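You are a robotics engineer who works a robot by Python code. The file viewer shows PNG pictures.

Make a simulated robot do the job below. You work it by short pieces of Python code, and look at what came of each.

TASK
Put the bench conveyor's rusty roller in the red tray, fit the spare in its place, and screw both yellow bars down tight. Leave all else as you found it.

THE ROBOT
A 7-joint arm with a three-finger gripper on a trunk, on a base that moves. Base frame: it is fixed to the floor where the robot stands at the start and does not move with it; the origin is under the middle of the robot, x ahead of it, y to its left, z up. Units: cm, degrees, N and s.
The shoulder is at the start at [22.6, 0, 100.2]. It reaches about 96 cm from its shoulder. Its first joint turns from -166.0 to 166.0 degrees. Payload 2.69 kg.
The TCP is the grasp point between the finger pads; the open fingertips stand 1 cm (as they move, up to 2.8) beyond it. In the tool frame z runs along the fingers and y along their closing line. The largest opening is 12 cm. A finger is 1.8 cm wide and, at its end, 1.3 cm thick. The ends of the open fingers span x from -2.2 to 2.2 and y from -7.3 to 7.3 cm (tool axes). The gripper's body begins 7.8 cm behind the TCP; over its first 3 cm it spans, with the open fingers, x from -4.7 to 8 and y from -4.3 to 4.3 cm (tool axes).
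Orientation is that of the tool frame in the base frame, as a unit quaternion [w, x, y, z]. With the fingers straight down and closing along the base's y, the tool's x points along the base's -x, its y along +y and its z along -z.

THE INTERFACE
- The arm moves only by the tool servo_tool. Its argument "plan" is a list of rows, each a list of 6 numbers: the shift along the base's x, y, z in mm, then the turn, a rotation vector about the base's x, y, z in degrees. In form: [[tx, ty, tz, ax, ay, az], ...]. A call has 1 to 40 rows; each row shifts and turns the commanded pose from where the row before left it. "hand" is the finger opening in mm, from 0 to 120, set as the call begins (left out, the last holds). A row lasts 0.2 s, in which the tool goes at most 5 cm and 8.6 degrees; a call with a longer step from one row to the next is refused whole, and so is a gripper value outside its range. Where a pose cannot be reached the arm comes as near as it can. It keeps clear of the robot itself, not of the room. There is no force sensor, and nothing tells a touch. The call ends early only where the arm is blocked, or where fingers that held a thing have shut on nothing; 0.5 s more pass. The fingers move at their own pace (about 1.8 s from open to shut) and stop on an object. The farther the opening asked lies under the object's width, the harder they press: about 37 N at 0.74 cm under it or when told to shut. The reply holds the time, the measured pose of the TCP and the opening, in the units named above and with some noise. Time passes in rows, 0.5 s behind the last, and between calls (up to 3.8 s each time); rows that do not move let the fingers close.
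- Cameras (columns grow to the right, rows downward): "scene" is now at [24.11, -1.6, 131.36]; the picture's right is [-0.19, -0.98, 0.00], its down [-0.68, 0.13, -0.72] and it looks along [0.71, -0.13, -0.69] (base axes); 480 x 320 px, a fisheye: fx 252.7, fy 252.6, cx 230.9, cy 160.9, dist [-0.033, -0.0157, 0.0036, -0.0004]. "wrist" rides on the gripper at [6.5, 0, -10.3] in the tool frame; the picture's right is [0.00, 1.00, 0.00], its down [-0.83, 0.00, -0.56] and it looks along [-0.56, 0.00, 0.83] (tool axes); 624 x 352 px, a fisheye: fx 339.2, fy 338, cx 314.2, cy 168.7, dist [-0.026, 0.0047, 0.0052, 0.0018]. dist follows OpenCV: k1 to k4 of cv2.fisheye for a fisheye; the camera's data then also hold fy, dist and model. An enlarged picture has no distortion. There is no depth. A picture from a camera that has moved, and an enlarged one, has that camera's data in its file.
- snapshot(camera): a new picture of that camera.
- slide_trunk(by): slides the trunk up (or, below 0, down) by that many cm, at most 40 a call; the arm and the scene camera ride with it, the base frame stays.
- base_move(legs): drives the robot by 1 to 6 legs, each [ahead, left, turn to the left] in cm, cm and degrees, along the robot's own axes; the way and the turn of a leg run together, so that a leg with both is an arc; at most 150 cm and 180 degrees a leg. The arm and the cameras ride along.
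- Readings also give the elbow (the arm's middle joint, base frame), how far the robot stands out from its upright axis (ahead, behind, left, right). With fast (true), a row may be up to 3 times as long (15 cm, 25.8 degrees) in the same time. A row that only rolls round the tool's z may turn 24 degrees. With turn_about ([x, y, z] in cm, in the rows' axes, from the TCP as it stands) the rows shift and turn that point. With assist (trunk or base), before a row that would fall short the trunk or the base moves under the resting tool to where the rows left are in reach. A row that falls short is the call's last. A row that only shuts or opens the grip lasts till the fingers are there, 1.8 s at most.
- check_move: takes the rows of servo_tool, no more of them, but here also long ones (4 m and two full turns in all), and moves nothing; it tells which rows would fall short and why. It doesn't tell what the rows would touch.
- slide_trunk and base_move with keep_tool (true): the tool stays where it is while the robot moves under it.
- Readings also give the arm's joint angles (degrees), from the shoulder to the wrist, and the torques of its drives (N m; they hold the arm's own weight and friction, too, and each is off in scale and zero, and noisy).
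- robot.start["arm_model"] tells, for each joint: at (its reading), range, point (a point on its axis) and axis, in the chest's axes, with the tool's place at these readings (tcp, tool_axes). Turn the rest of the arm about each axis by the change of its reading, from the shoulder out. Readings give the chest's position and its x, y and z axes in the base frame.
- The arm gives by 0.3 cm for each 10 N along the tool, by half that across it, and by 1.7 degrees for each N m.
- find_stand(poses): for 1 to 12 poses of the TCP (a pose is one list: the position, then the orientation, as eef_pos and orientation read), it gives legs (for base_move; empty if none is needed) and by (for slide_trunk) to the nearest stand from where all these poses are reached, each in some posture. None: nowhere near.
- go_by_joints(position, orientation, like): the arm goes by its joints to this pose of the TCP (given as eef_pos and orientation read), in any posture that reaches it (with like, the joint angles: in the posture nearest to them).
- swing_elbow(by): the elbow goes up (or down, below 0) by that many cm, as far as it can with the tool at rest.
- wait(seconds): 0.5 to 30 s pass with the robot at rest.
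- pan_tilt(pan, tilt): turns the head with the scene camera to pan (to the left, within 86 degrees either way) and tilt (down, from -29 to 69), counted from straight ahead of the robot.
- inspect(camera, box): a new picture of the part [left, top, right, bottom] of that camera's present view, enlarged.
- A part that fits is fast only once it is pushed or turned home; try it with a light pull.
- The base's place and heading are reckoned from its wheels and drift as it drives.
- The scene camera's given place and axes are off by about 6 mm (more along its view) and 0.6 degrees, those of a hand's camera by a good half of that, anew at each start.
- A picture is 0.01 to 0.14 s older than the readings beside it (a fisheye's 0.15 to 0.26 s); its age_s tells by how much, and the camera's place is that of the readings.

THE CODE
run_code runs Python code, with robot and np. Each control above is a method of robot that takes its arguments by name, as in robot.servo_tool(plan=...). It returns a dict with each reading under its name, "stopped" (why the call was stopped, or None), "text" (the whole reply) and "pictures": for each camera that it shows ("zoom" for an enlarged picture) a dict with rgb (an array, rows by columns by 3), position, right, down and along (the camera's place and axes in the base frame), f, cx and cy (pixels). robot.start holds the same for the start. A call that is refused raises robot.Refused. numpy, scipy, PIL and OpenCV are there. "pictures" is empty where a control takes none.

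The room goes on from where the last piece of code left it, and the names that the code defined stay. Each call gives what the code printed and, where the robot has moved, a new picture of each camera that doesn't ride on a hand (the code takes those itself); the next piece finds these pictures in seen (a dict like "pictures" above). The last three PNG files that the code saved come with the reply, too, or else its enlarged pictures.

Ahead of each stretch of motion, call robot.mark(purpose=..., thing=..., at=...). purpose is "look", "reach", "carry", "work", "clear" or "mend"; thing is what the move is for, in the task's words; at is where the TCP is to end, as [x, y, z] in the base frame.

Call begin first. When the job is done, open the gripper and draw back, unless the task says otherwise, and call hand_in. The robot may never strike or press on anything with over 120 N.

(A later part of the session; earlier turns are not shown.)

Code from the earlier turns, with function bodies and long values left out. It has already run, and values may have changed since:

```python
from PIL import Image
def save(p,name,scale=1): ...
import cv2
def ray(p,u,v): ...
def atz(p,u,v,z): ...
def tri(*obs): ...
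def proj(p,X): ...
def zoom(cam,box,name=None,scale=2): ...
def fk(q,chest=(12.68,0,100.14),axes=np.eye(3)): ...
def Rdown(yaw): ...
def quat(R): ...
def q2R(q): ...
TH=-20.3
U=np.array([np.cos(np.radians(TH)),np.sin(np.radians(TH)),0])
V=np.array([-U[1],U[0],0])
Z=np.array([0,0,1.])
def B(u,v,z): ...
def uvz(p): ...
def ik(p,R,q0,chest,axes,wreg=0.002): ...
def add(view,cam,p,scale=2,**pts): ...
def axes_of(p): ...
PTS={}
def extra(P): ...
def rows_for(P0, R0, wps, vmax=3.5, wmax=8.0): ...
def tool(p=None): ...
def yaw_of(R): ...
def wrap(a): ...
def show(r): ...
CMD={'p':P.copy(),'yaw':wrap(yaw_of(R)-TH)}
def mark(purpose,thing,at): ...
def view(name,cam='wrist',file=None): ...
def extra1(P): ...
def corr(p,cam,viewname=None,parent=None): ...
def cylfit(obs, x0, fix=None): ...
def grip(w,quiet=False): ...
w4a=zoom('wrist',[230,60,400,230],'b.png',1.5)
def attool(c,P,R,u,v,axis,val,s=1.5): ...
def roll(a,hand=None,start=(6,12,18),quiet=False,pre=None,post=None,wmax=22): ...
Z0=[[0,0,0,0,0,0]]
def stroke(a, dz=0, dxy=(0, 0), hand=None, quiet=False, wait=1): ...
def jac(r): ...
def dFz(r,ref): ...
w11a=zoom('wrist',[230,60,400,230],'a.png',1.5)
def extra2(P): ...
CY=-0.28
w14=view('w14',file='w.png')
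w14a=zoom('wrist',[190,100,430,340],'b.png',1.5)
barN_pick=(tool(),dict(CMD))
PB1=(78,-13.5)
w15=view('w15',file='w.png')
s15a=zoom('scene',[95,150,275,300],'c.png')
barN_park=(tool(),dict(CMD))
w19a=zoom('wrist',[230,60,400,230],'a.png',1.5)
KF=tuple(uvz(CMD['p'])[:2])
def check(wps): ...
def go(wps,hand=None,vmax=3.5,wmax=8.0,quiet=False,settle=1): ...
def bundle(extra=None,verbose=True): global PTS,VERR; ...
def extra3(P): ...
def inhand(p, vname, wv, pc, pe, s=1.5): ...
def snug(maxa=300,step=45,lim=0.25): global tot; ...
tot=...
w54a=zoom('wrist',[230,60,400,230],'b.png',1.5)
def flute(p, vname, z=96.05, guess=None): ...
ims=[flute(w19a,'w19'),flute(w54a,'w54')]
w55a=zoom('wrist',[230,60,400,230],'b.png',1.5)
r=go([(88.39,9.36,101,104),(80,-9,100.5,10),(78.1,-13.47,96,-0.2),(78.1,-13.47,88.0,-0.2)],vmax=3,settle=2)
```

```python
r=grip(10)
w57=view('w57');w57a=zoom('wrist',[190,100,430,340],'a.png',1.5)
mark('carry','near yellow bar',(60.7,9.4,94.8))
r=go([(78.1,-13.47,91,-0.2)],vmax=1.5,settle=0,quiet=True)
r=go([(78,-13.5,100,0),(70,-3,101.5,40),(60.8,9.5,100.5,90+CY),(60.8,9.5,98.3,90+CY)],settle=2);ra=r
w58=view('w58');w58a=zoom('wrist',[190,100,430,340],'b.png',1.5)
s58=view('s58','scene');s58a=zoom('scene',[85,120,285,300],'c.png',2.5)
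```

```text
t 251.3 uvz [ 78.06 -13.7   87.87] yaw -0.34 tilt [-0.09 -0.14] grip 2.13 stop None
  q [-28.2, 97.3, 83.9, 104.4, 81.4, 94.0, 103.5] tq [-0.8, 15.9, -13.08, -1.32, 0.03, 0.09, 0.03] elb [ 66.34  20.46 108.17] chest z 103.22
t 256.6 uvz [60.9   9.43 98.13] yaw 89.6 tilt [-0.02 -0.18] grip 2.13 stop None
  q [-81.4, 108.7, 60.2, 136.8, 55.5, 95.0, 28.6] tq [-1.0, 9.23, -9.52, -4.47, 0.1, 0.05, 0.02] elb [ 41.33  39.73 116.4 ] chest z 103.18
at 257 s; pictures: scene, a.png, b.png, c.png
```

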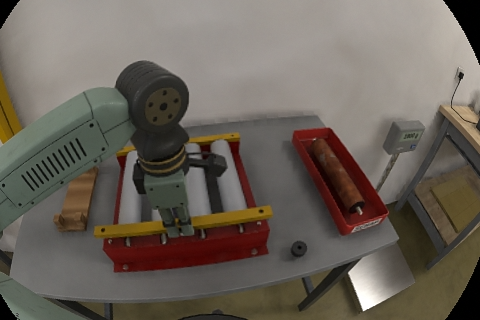

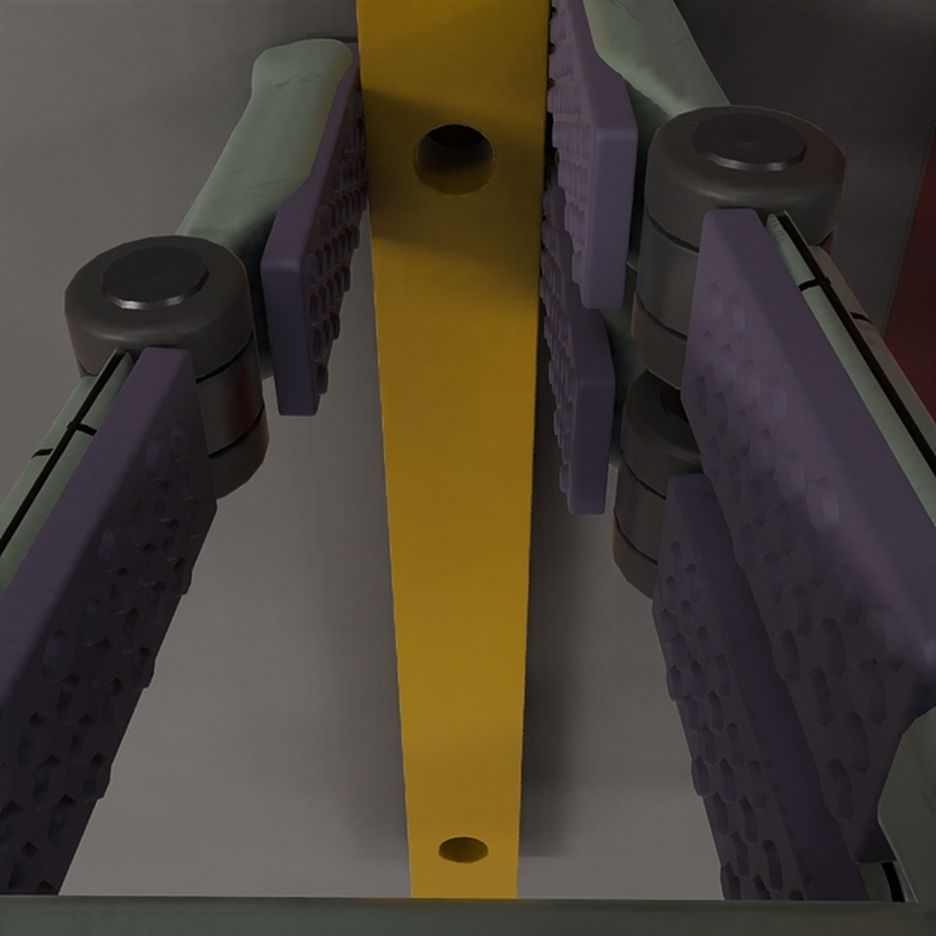

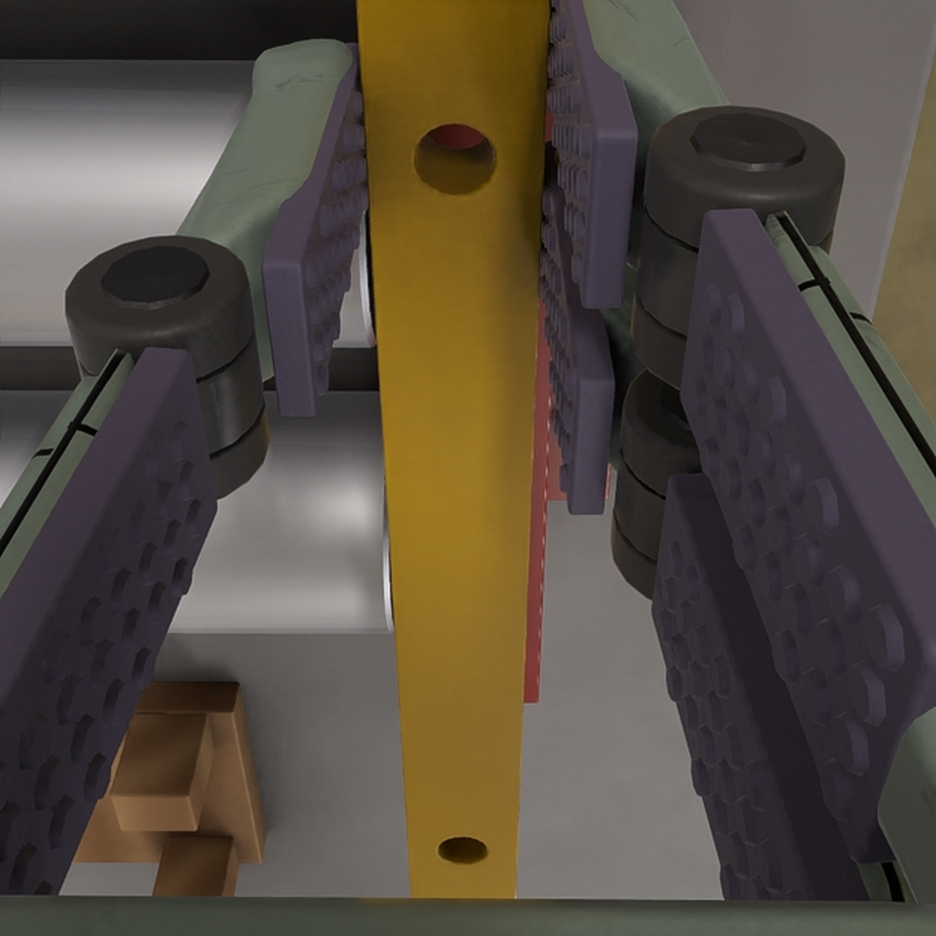

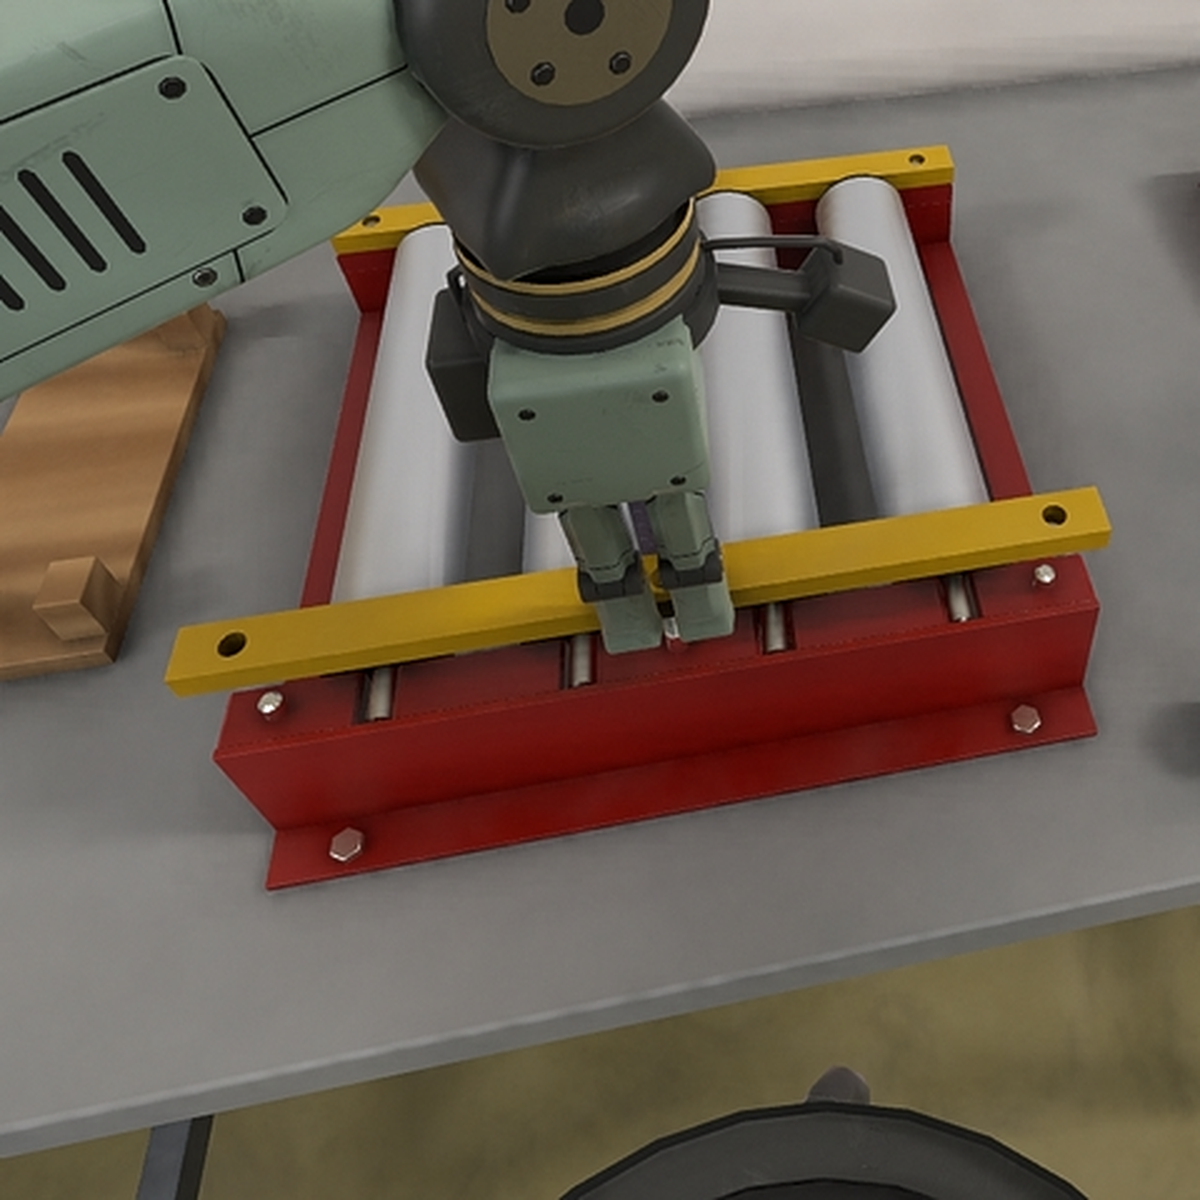

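```python
h0=inhand(w14a,'w14',w14,(456,157),(464,842));print(h0)
h1=inhand(w57a,'w57',w57,(455,159),(463,850));print(h1)
P,R=tool(w58);a,b,e=P+R@h1[0],P+R@h1[1],P+R@(2*h1[0]-h1[1]);print('now',uvz(a),uvz(b),uvz(e))
c=corr(s58a,'scene','s58')
print('scene holes',uvz(atz(c,232/2.5,645/2.5,b[2])),uvz(atz(c,1054/2.5,516/2.5,e[2])),'pins',uvz(atz(c,268/2.5,702/2.5,92.93)),uvz(atz(c,1045/2.5,573/2.5,92.93)))
c=corr(s15a,'scene','s15');P,R=tool(w15);b,e=P+R@h0[1],P+R@(2*h0[0]-h0[1])
print('at lift-off: arm',uvz(b),uvz(e),'scene',uvz(atz(c,108/2,430/2,b[2])),uvz(atz(c,882/2,312/2,e[2])),'pins',uvz(atz(c,168/2,507/2,92.93)),uvz(atz(c,870/2,391/2,92.93)))
# frame corner seen from the wrist, now and at the pick
print(uvz(atz(corr(w58a,'wrist','w58'),539/1.5,702/1.5,92.05)),uvz(atz(corr(w14a,'wrist','w14'),539/1.5,836/1.5,92.05)))
```

```text
(array([-0.12,  0.03,  1.73]), array([-15.15,  -0.01,   1.75]), array([60.7 ,  9.42, 93.29]), array([60.82, 24.45, 93.29]))
(array([-0.06,  0.02,  1.59]), array([-15.09,  -0.03,   1.57]), array([ 78.13, -13.69,  86.28]), array([ 93.16, -13.83,  86.28]))
now [60.88  9.49 96.54] [61.03 24.52 96.52] [60.72 -5.54 96.56]
scene holes [60.98 24.55 96.52] [60.68 -5.58 96.56] pins [60.66 24.54 92.93] [60.47 -5.47 92.93]
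at lift-off: arm [60.84 24.52 98.87] [60.55 -5.54 98.84] scene [60.74 24.53 98.87] [60.47 -5.47 98.84] pins [60.7  24.47 92.93] [60.49 -5.48 92.93]
[59.38 26.33 92.05] [59.28 26.48 92.05]
at 257 s; pictures: none, as the robot has not moved
```

```python
r=go([(60.66,9.52,97.85,89.8)],vmax=0.4,settle=0);F=dFz(r,ra);print(F)
P,R=tool();a=uvz(P+R@h1[0]);print('hole',a)
du,dv=np.clip((np.array([60.70,9.46])-a[:2])*0.8,-.15,.15);T=(60.66+du,9.52+dv);print(T)
r=go([(*T,96.9,89.8)],vmax=0.35,settle=0);F=dFz(r,ra);print(F)
if F>-7 and tool()[0][2]<97.2:
    r=go([(*T,95.1,89.8)],vmax=0.5,settle=0);F=dFz(r,ra);print(F)
    if F>-7 and tool()[0][2]<95.4:
        r=go([(*T,94.6,89.8)],vmax=0.4,settle=0);F=dFz(r,ra);print(F)
w59=view('w59');w59a=zoom('wrist',[190,100,430,340],'b.png',1.5)
s59=view('s59','scene');s59a=zoom('scene',[85,120,285,300],'c.png',2.5)
```

```text
t 257.6 uvz [60.65  9.39 97.81] yaw 89.54 tilt [-0.01 -0.18] grip 2.13 stop None
  q [-81.6, 108.4, 60.7, 137.4, 56.0, 94.7, 28.5] tq [-0.35, 9.29, -9.6, -4.3, 0.13, 0.04, -0.03] elb [ 41.4   39.47 116.6 ] chest z 103.18
-0.08861529172805126
hole [60.63  9.44 96.22]
(np.float64(60.71972204971625), np.float64(9.532034119222894))
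t 258.9 uvz [60.72  9.43 96.87] yaw 89.45 tilt [-0.08 -0.1 ] grip 2.13 stop None
  q [-81.6, 107.8, 62.0, 138.3, 57.3, 93.8, 28.2] tq [-0.66, 9.35, -9.49, -4.2, 0.12, 0.05, -0.08] elb [ 41.6   39.67 115.85] chest z 103.18
-0.4903496180436792
t 260.4 uvz [60.74  9.65 95.07] yaw 89.63 tilt [-0.02 -0.17] grip 2.13 stop None
  q [-81.6, 106.8, 64.6, 139.7, 59.8, 92.4, 27.8] tq [-0.16, 10.3, -9.94, -4.19, 0.02, 0.22, -0.01] elb [ 41.34  40.28 115.36] chest z 103.18
1.2592024556453503
t 261.3 uvz [60.66  9.49 94.79] yaw 89.69 tilt [ 0.07 -0.07] grip 2.13 stop None
  q [-81.5, 106.7, 65.0, 140.0, 60.3, 92.1, 27.6] tq [0.04, 9.29, -6.71, -3.36, 0.23, 0.1, 0.03] elb [ 41.77  40.01 115.14] chest z 103.2
-9.018989722413737
at 261 s; pictures: scene, b.png, c.png
```

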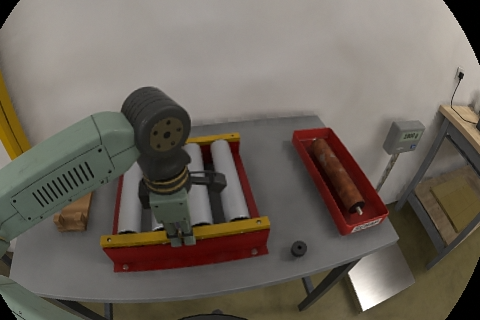

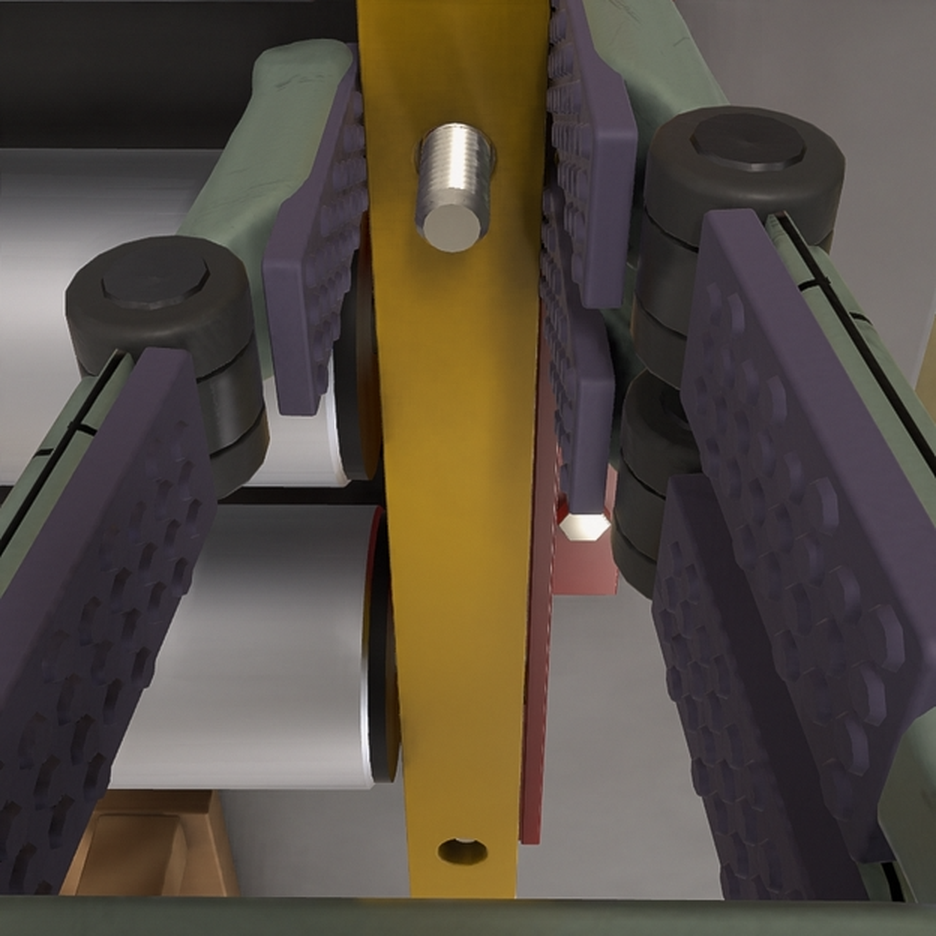

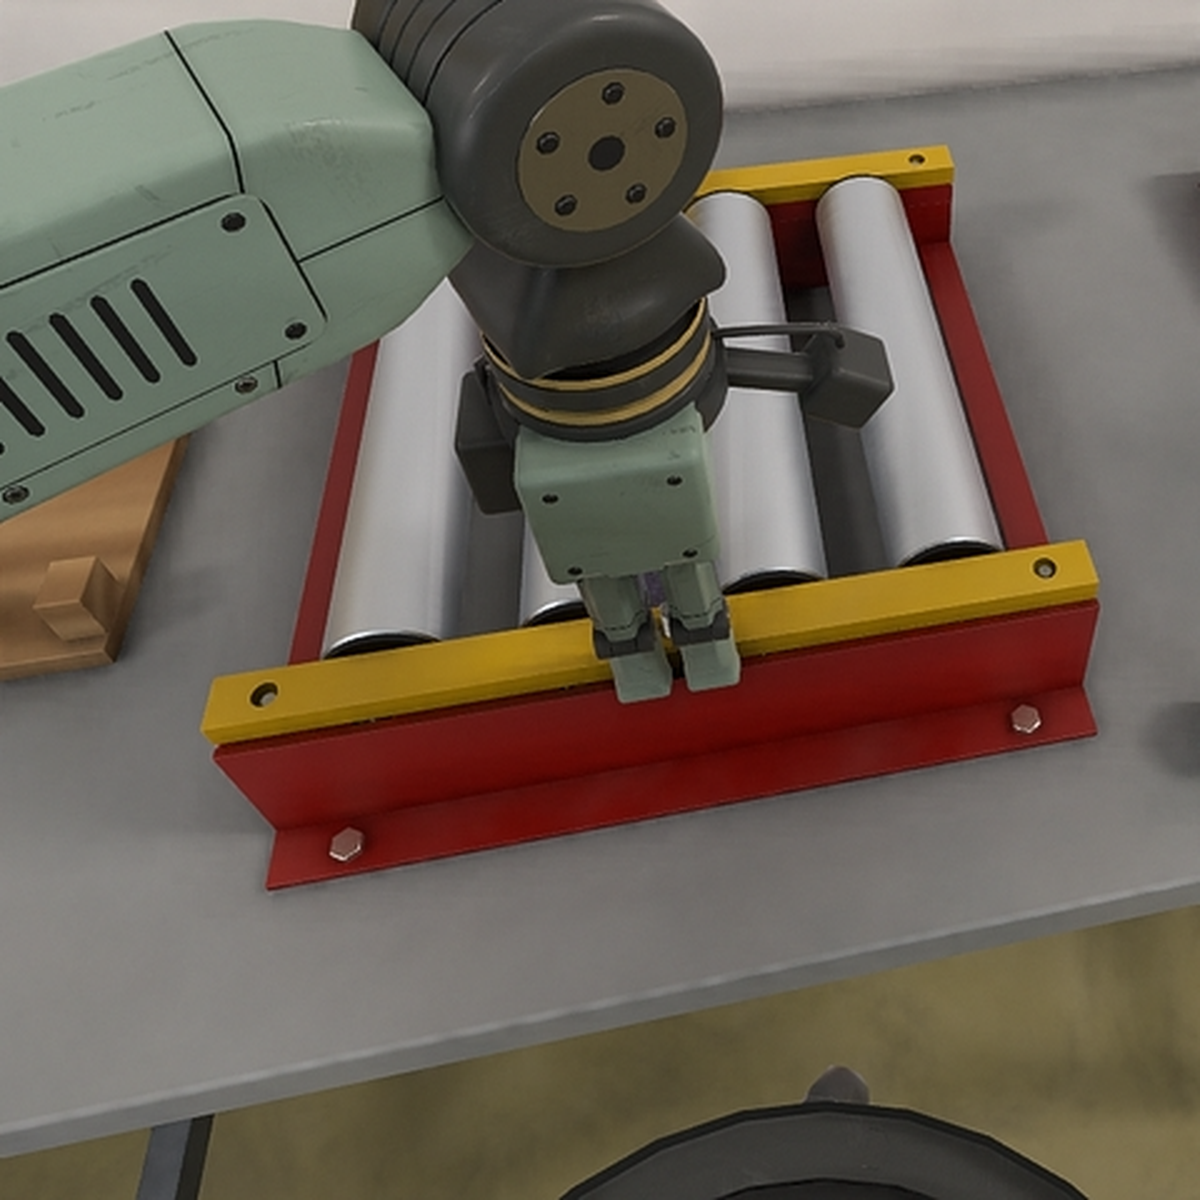

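```python
k1=uvz(atz(corr(w11a,'wrist','w11'),419/1.5,469/1.5,87.9));print(k1)
mark('clear','near yellow bar',(*T,99.5))
r=grip(46)
mark('reach','knob of the near yellow bar',(k1[0],k1[1],88.9))
r=go([(*T,99,90),(60,5,100,105),(56.5,-9,99.5,165),(k1[0]+.1,k1[1]+.1,95,180),(k1[0]+.1,k1[1]+.1,88.85,180)],vmax=3,settle=2)
w60=view('w60');w60a=zoom('wrist',[230,60,400,230],'a.png',1.5)
P,R=tool(w60);print('centred at',proj(corr(w60a,'wrist','w60'),[P+R[:,2]*(P[2]-87.9)])*1.5)
```

```text
[ 55.55 -13.67  87.9 ]
t 262.3 uvz [60.83  9.54 94.54] yaw 89.66 tilt [ 0.12 -0.04] grip 4.58 stop None
  q [-81.5, 106.6, 65.3, 140.2, 60.6, 92.0, 27.5] tq [-0.78, 9.26, -9.06, -3.81, -0.03, 0.14, -0.02] elb [ 41.65  40.08 114.81] chest z 103.18
t 266.5 uvz [ 55.64 -13.66  88.72] yaw 179.99 tilt [-0.03  0.3 ] grip 4.58 stop None
  q [-30.7, 107.8, 78.8, 139.3, 69.8, 83.7, -109.2] tq [-0.43, 10.24, -9.69, -3.08, 0.14, 0.05, -0.04] elb [ 64.41  21.37 114.99] chest z 103.23
centred at [[409.24 498.85]]
at 267 s; pictures: scene, a.png
```

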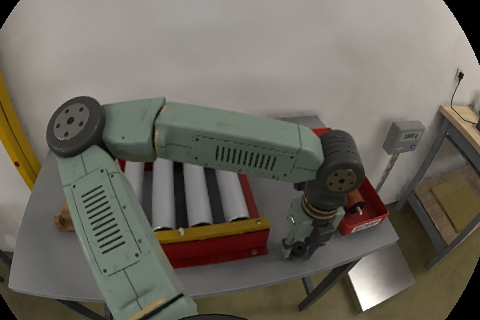

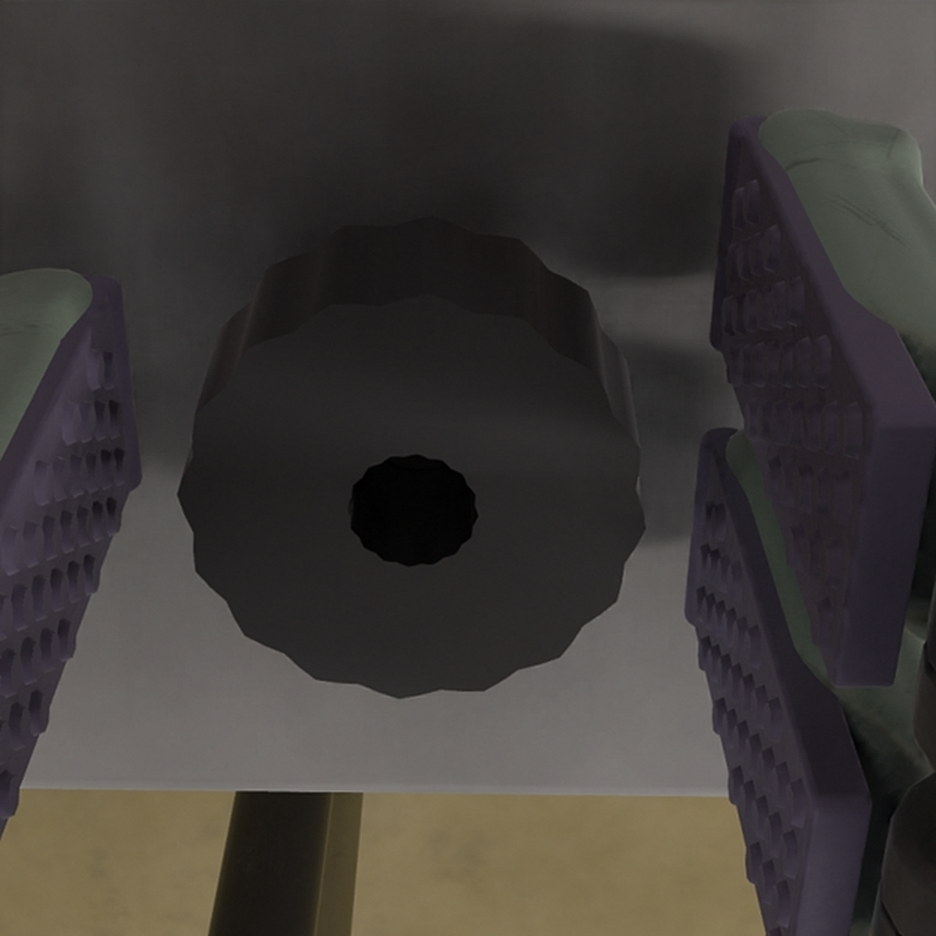

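```python
r=grip(24)
KN=(60.72,9.48)
mark('carry','knob of the near yellow bar',(*KN,97.3))
r=go([(k1[0]+.1,k1[1]+.1,95,180),(57,-9,100.5,205),(*KN,101.3,273),(*KN,100.0,273)],vmax=3,settle=2);ra=r
w61=view('w61');w61a=zoom('wrist',[230,10,400,180],'a.png',1.5)
s61=view('s61','scene');s61a=zoom('scene',[155,200,215,260],'c.png')
P,R=tool(w61);c=corr(w61a,'wrist','w61')
print('stud base predicted',proj(c,[B(60.68,9.46,93.2)])*1.5,'knob on axis',proj(c,[P+R[:,2]*.82])*1.5, 'axis at bar',proj(c,[P+R[:,2]*.82-Z*(P[2]-.82-93.2)])*1.5)
```

```text
t 267.7 uvz [ 55.64 -13.66  88.72] yaw 179.98 tilt [-0.03  0.3 ] grip 3.3 stop None
  q [-30.7, 107.9, 78.8, 139.3, 69.9, 83.7, -109.2] tq [-0.52, 10.26, -9.8, -2.84, 0.03, 0.11, -0.02] elb [ 64.6   21.13 114.89] chest z 103.23
t 271.6 uvz [ 60.66   9.52 100.06] yaw -87.2 tilt [ 0.25 -0.06] grip 3.3 stop None
  q [-82.5, 110.5, 58.1, 135.4, 53.1, 95.5, -153.4] tq [-0.45, 9.5, -8.9, -4.34, 0.02, 0.16, 0.01] elb [ 40.73  39.3  117.97] chest z 103.42
stud base predicted [[426.42 493.93]] knob on axis [[411.76 778.48]] axis at bar [[425.09 488.69]]
at 272 s; pictures: scene, a.png, c.png
```

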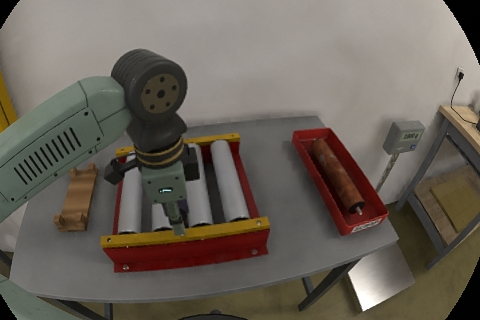

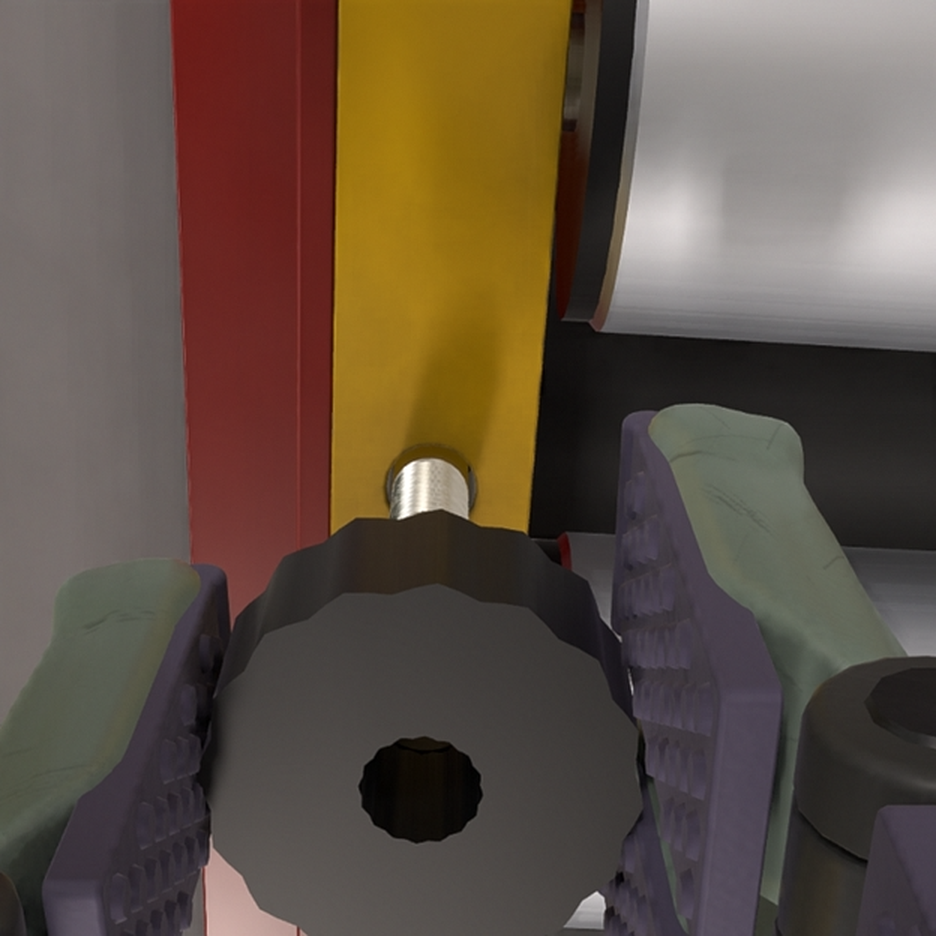

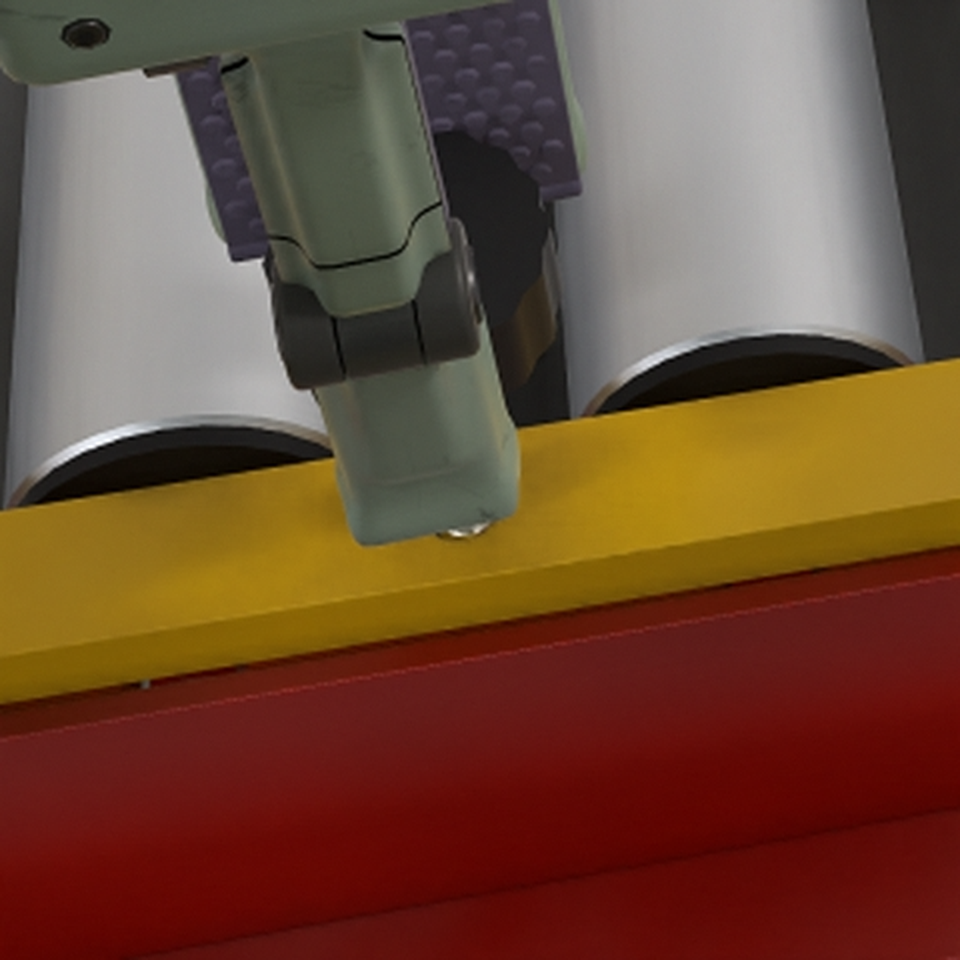

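```python
r=go([(60.74,9.56,97.9,273)],vmax=0.5,settle=0);F=dFz(r,ra);print(F)
if F>-7 and tool()[0][2]<98.2:
    r=go([(60.74,9.52,97.1,273)],vmax=0.4,settle=0);F=dFz(r,ra);print(F)
w62=view('w62');w62a=zoom('wrist',[230,60,400,230],'a.png',1.5)
```

```text
t 273.3 uvz [60.74  9.61 97.97] yaw -87.25 tilt [ 0.13 -0.01] grip 3.3 stop None
  q [-82.6, 109.6, 61.0, 137.4, 55.7, 93.4, -153.7] tq [-1.01, 9.0, -9.18, -4.29, 0.21, 0.03, -0.02] elb [ 40.99  39.55 117.04] chest z 103.42
0.27516676393086553
t 274.5 uvz [60.62  9.67 97.34] yaw -87.26 tilt [-0.07  0.06] grip 3.3 stop None
  q [-82.1, 108.8, 61.7, 137.8, 56.5, 93.6, -154.2] tq [-0.82, 8.4, -6.18, -3.48, 1.3, -0.58, -0.03] elb [ 41.25  39.96 116.47] chest z 103.43
-8.733629325695658
at 275 s; pictures: scene, a.png
```

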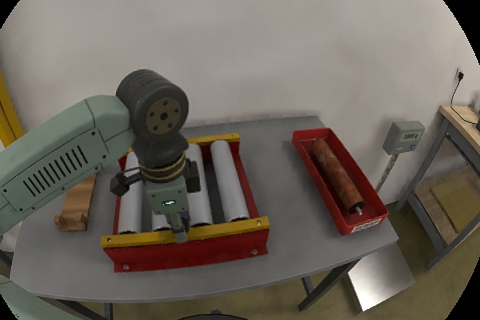

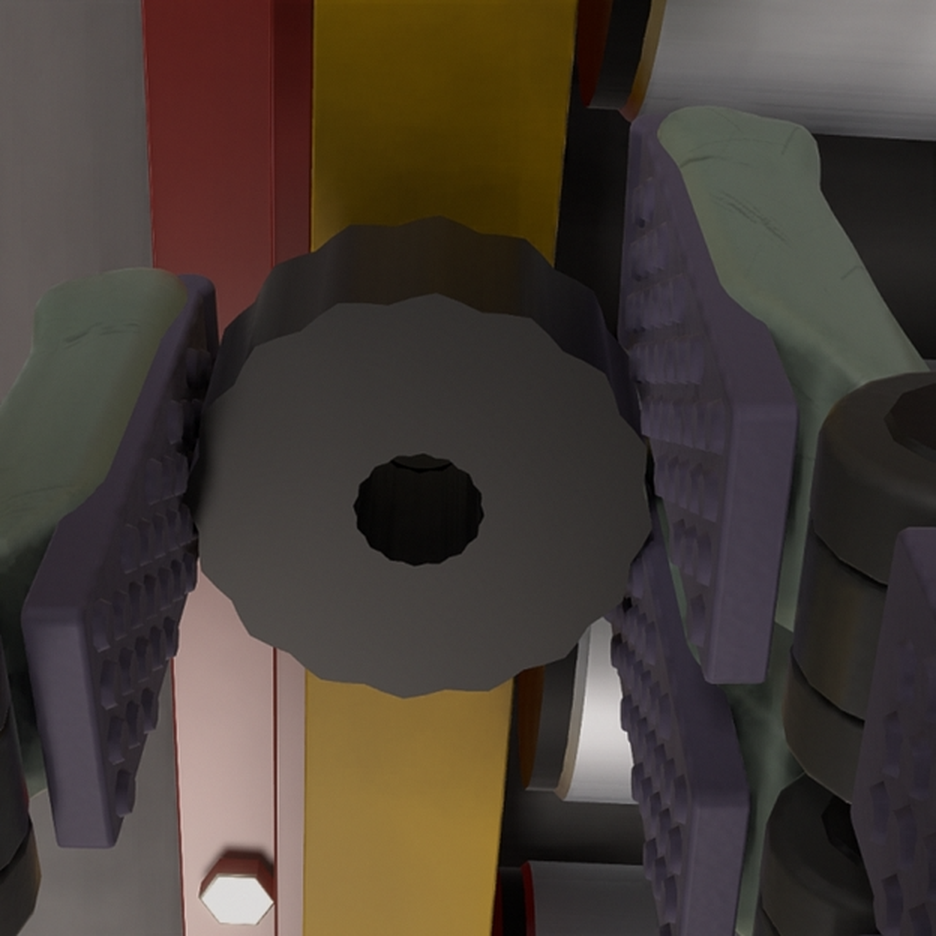

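```python
mark('work','knob of the near yellow bar',(*KN,96.8))
r=stroke(-330,dz=-0.08,dxy=(-.03,-.04));tot=330
for k in range(3):
    if abs(r['joint torques'][6])>0.3 or r['stopped']: break
    r=stroke(330,dz=0.22 if k==0 else 0.05,hand=44,quiet=True)
    r=grip(24,True);za=tool()[0][2]
    r=stroke(-330,dz=-0.16);tot+=330;print(tot,'sank',za-tool()[0][2],'cmd',CMD['p'][2])
w63=view('w63');w63a=zoom('wrist',[230,60,400,230],'b.png',1.5)
```

```text
t 278.5 uvz [60.77  9.55 97.17] yaw -56.86 tilt [-0.25  0.07] grip 3.3 stop None
  q [-75.4, 97.7, 58.4, 137.8, 60.4, 104.7, 168.5] tq [0.03, 10.06, -7.16, -2.99, 1.39, -0.22, -0.03] elb [ 45.46  40.41 110.04] chest z 103.38
t 288.1 uvz [60.71  9.48 97.09] yaw -57.42 tilt [-0.08  0.27] grip 3.27 stop None
  q [-74.6, 96.5, 58.3, 138.1, 61.1, 105.6, 168.0] tq [-0.2, 10.9, -9.38, -3.97, 1.11, -0.12, -0.03] elb [ 45.92  40.29 109.36] chest z 103.39
660 sank 0.049479997957647015 cmd 97.08
t 297.7 uvz [60.55  9.48 96.86] yaw -57.14 tilt [-0.09  0.2 ] grip 3.3 stop None
  q [-74.5, 96.3, 58.1, 138.2, 61.2, 105.9, 167.7] tq [0.07, 10.81, -9.2, -4.12, 0.84, -0.23, -0.06] elb [ 45.68  40.57 108.84] chest z 103.33
990 sank 0.12313995085867191 cmd 96.97
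t 307.4 uvz [60.72  9.43 96.79] yaw -57.2 tilt [-0.1   0.01] grip 3.29 stop None
  q [-75.2, 97.0, 58.8, 138.4, 61.2, 104.6, 168.5] tq [-1.6, 11.09, -9.25, -3.79, 0.89, 0.8, -0.04] elb [ 45.52  40.39 109.52] chest z 103.31
1320 sank 0.09693029585378099 cmd 96.86
at 307 s; pictures: scene, b.png
```

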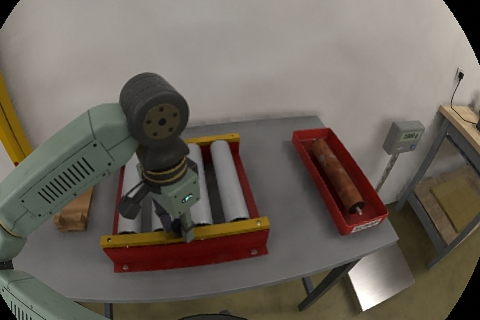

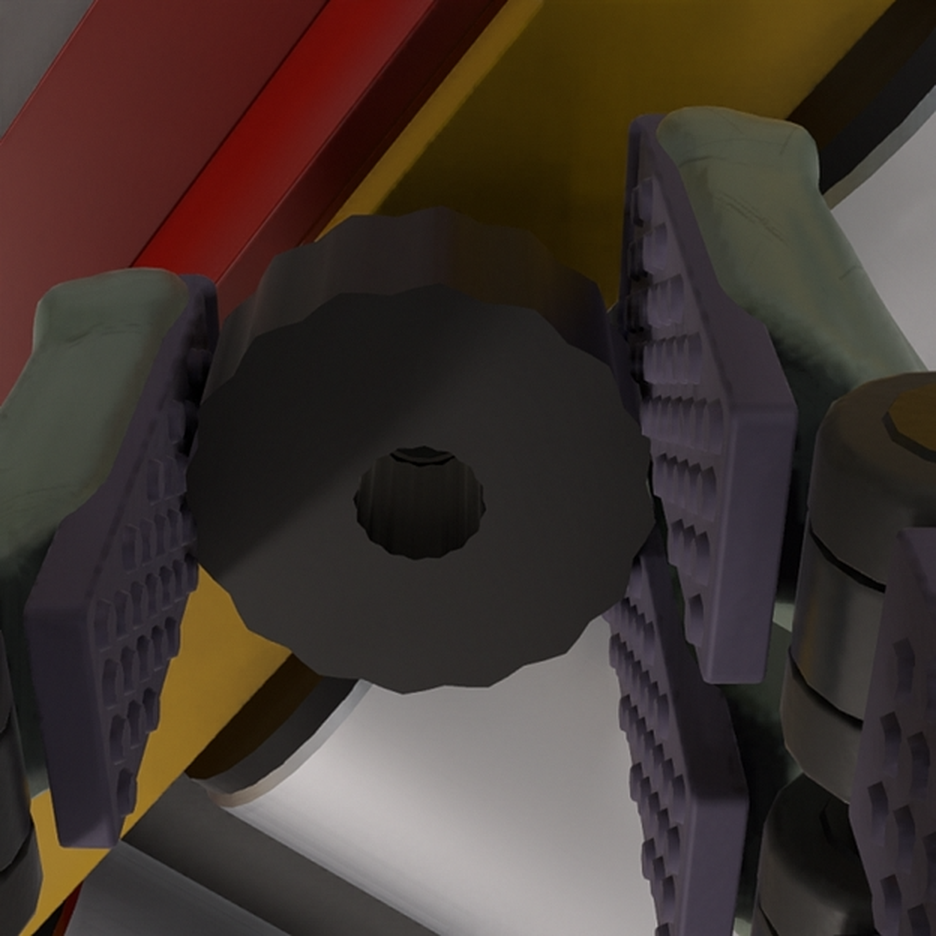

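```python
r=stroke(270,dz=0.05,hand=44,quiet=True)
r=grip(0,True)
r=stroke(-110,dz=-0.05);tot+=110
ims=[flute(w4a,'w4')];hi=0
for k in range(7):
    rr=robot.servo_tool(plan=[[0,0,0,0,0,-7]]*3+Z0);CMD['yaw']-=21;tot+=21
    wv=view('wt');P,R=tool(wv);p=zoom('wrist',[230,60,400,230],'b.png',1.5)
    ims.append(flute(p,'wt'))
    tq=rr['joint torques'][6];print(tot,'tq7',tq,'lag',round(wrap(yaw_of(R)-TH-CMD['yaw']),2),'z',round(P[2],2),'grip',rr['grip_width'],rr['stopped'])
    hi+=tq>0.42
    if hi>=2 or tq>1.0 or rr['stopped']: break
while len(ims)%3: ims.append(np.zeros_like(ims[0]))
Image.fromarray(np.vstack([np.hstack(ims[i:i+3]) for i in range(0,len(ims),3)])).save('a.png');print(CMD['yaw'])
```

```text
t 314.4 uvz [60.65  9.52 96.74] yaw 102.98 tilt [-0.02  0.  ] grip 3.29 stop None
  q [-78.8, 103.1, 60.9, 138.4, 59.4, 98.3, 11.9] tq [-0.53, 10.19, -9.82, -3.7, -0.99, 0.58, -0.01] elb [ 43.38  40.43 113.36] chest z 103.29
1451 tq7 0.14 lag -0.08 z 96.78 grip 3.29 None
1472 tq7 0.42 lag 0.63 z 96.71 grip 3.29 None
1493 tq7 0.69 lag 1.3 z 96.68 grip 3.29 None
1514 tq7 0.45 lag 0.87 z 96.64 grip 3.29 None
19
at 318 s; pictures: scene, b.png, a.png
```

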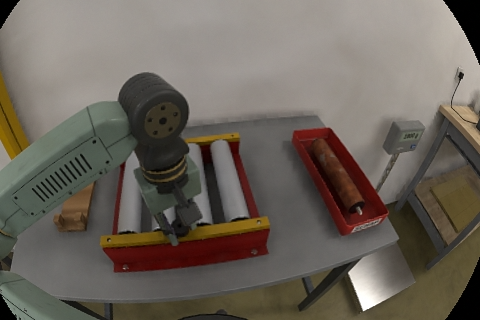

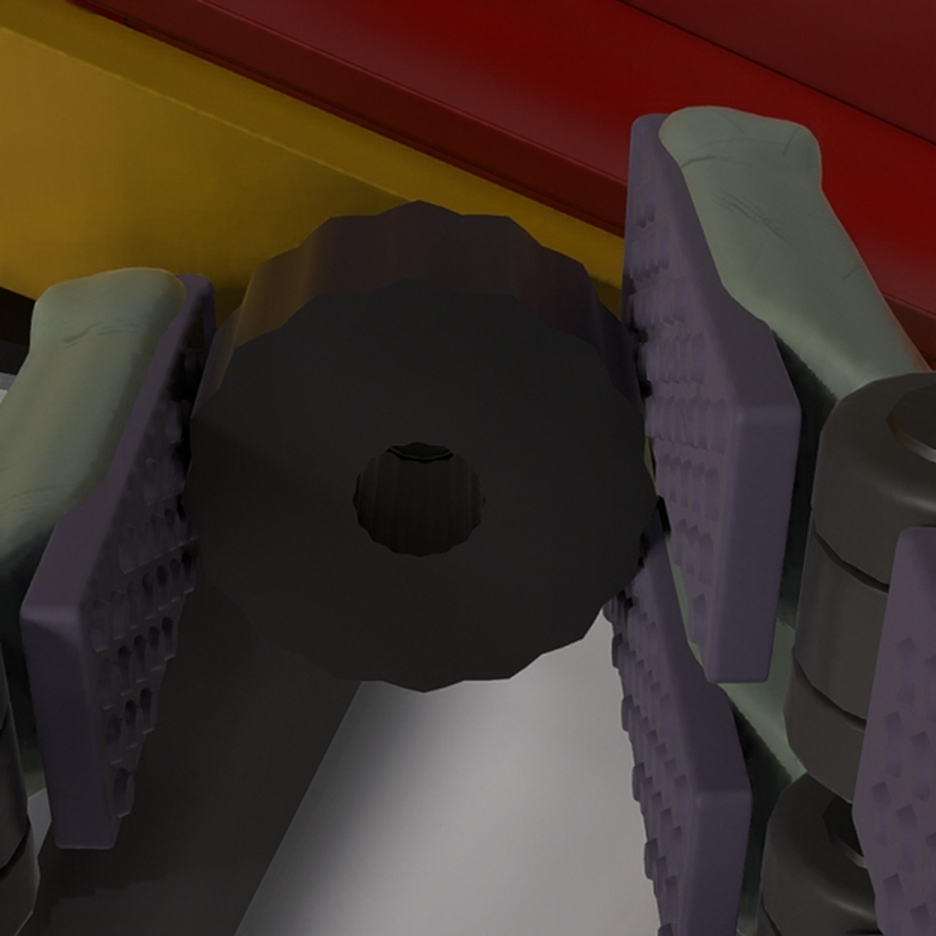

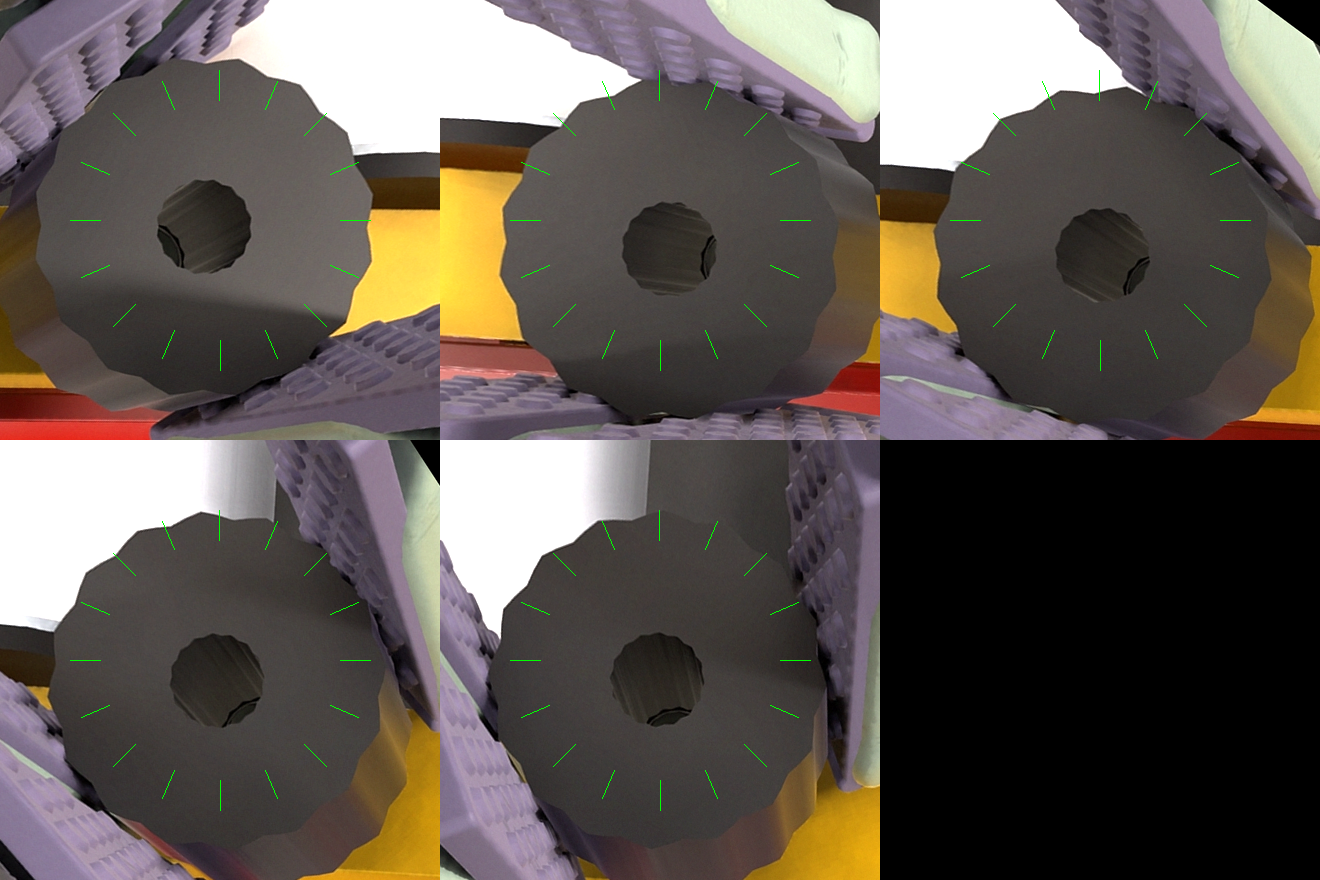

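```python
here=uvz(CMD['p']);wp=[(here[0],here[1],102,19),(60,31,105,19)]
if check(wp):
    mark('clear','knob of the near yellow bar',wp[-1])
    r=grip(56)
    r=go(wp,hand=100,vmax=3)
sF=view('sF','scene','s.png');sFa=zoom('scene',[100,115,280,275],'b.png',2.5);sFb=zoom('scene',[270,105,410,245],'a.png')
c=corr(sFa,'scene','sF');print('where they were at the start',{k:(proj(c,[PTS[k]])[0]*2.5+.75).round() for k in('knobN','knobF','hNL','hNR','hFL','hFR')})
```

```text
every row is in reach
t 319.1 uvz [60.77  9.59 96.68] yaw 18.88 tilt [-0.07 -0.03] grip 5.65 stop None
  q [-78.6, 102.3, 60.7, 138.3, 59.6, 99.1, 95.8] tq [-0.44, 9.88, -8.93, -3.72, 0.03, 0.16, -0.04] elb [ 43.47  40.44 112.71] chest z 103.27
t 321.8 uvz [ 60.1   31.09 105.04] yaw 18.94 tilt [ 0.07 -0.03] grip 10.01 stop None
  q [-106.5, 109.1, 60.1, 116.7, 58.4, 105.8, 141.5] tq [-1.53, 11.36, -10.49, -3.36, 0.21, 0.22, 0.02] elb [ 26.87  39.94 116.75] chest z 103.3
where they were at the start {'knobN': array([603., 731.]), 'knobF': array([578., 201.]), 'hNL': array([122., 861.]), 'hNR': array([1061.,  706.]), 'hFL': array([247., 289.]), 'hFR': array([905., 214.])}
at 322 s; pictures: scene, s.png, b.png, a.png
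```

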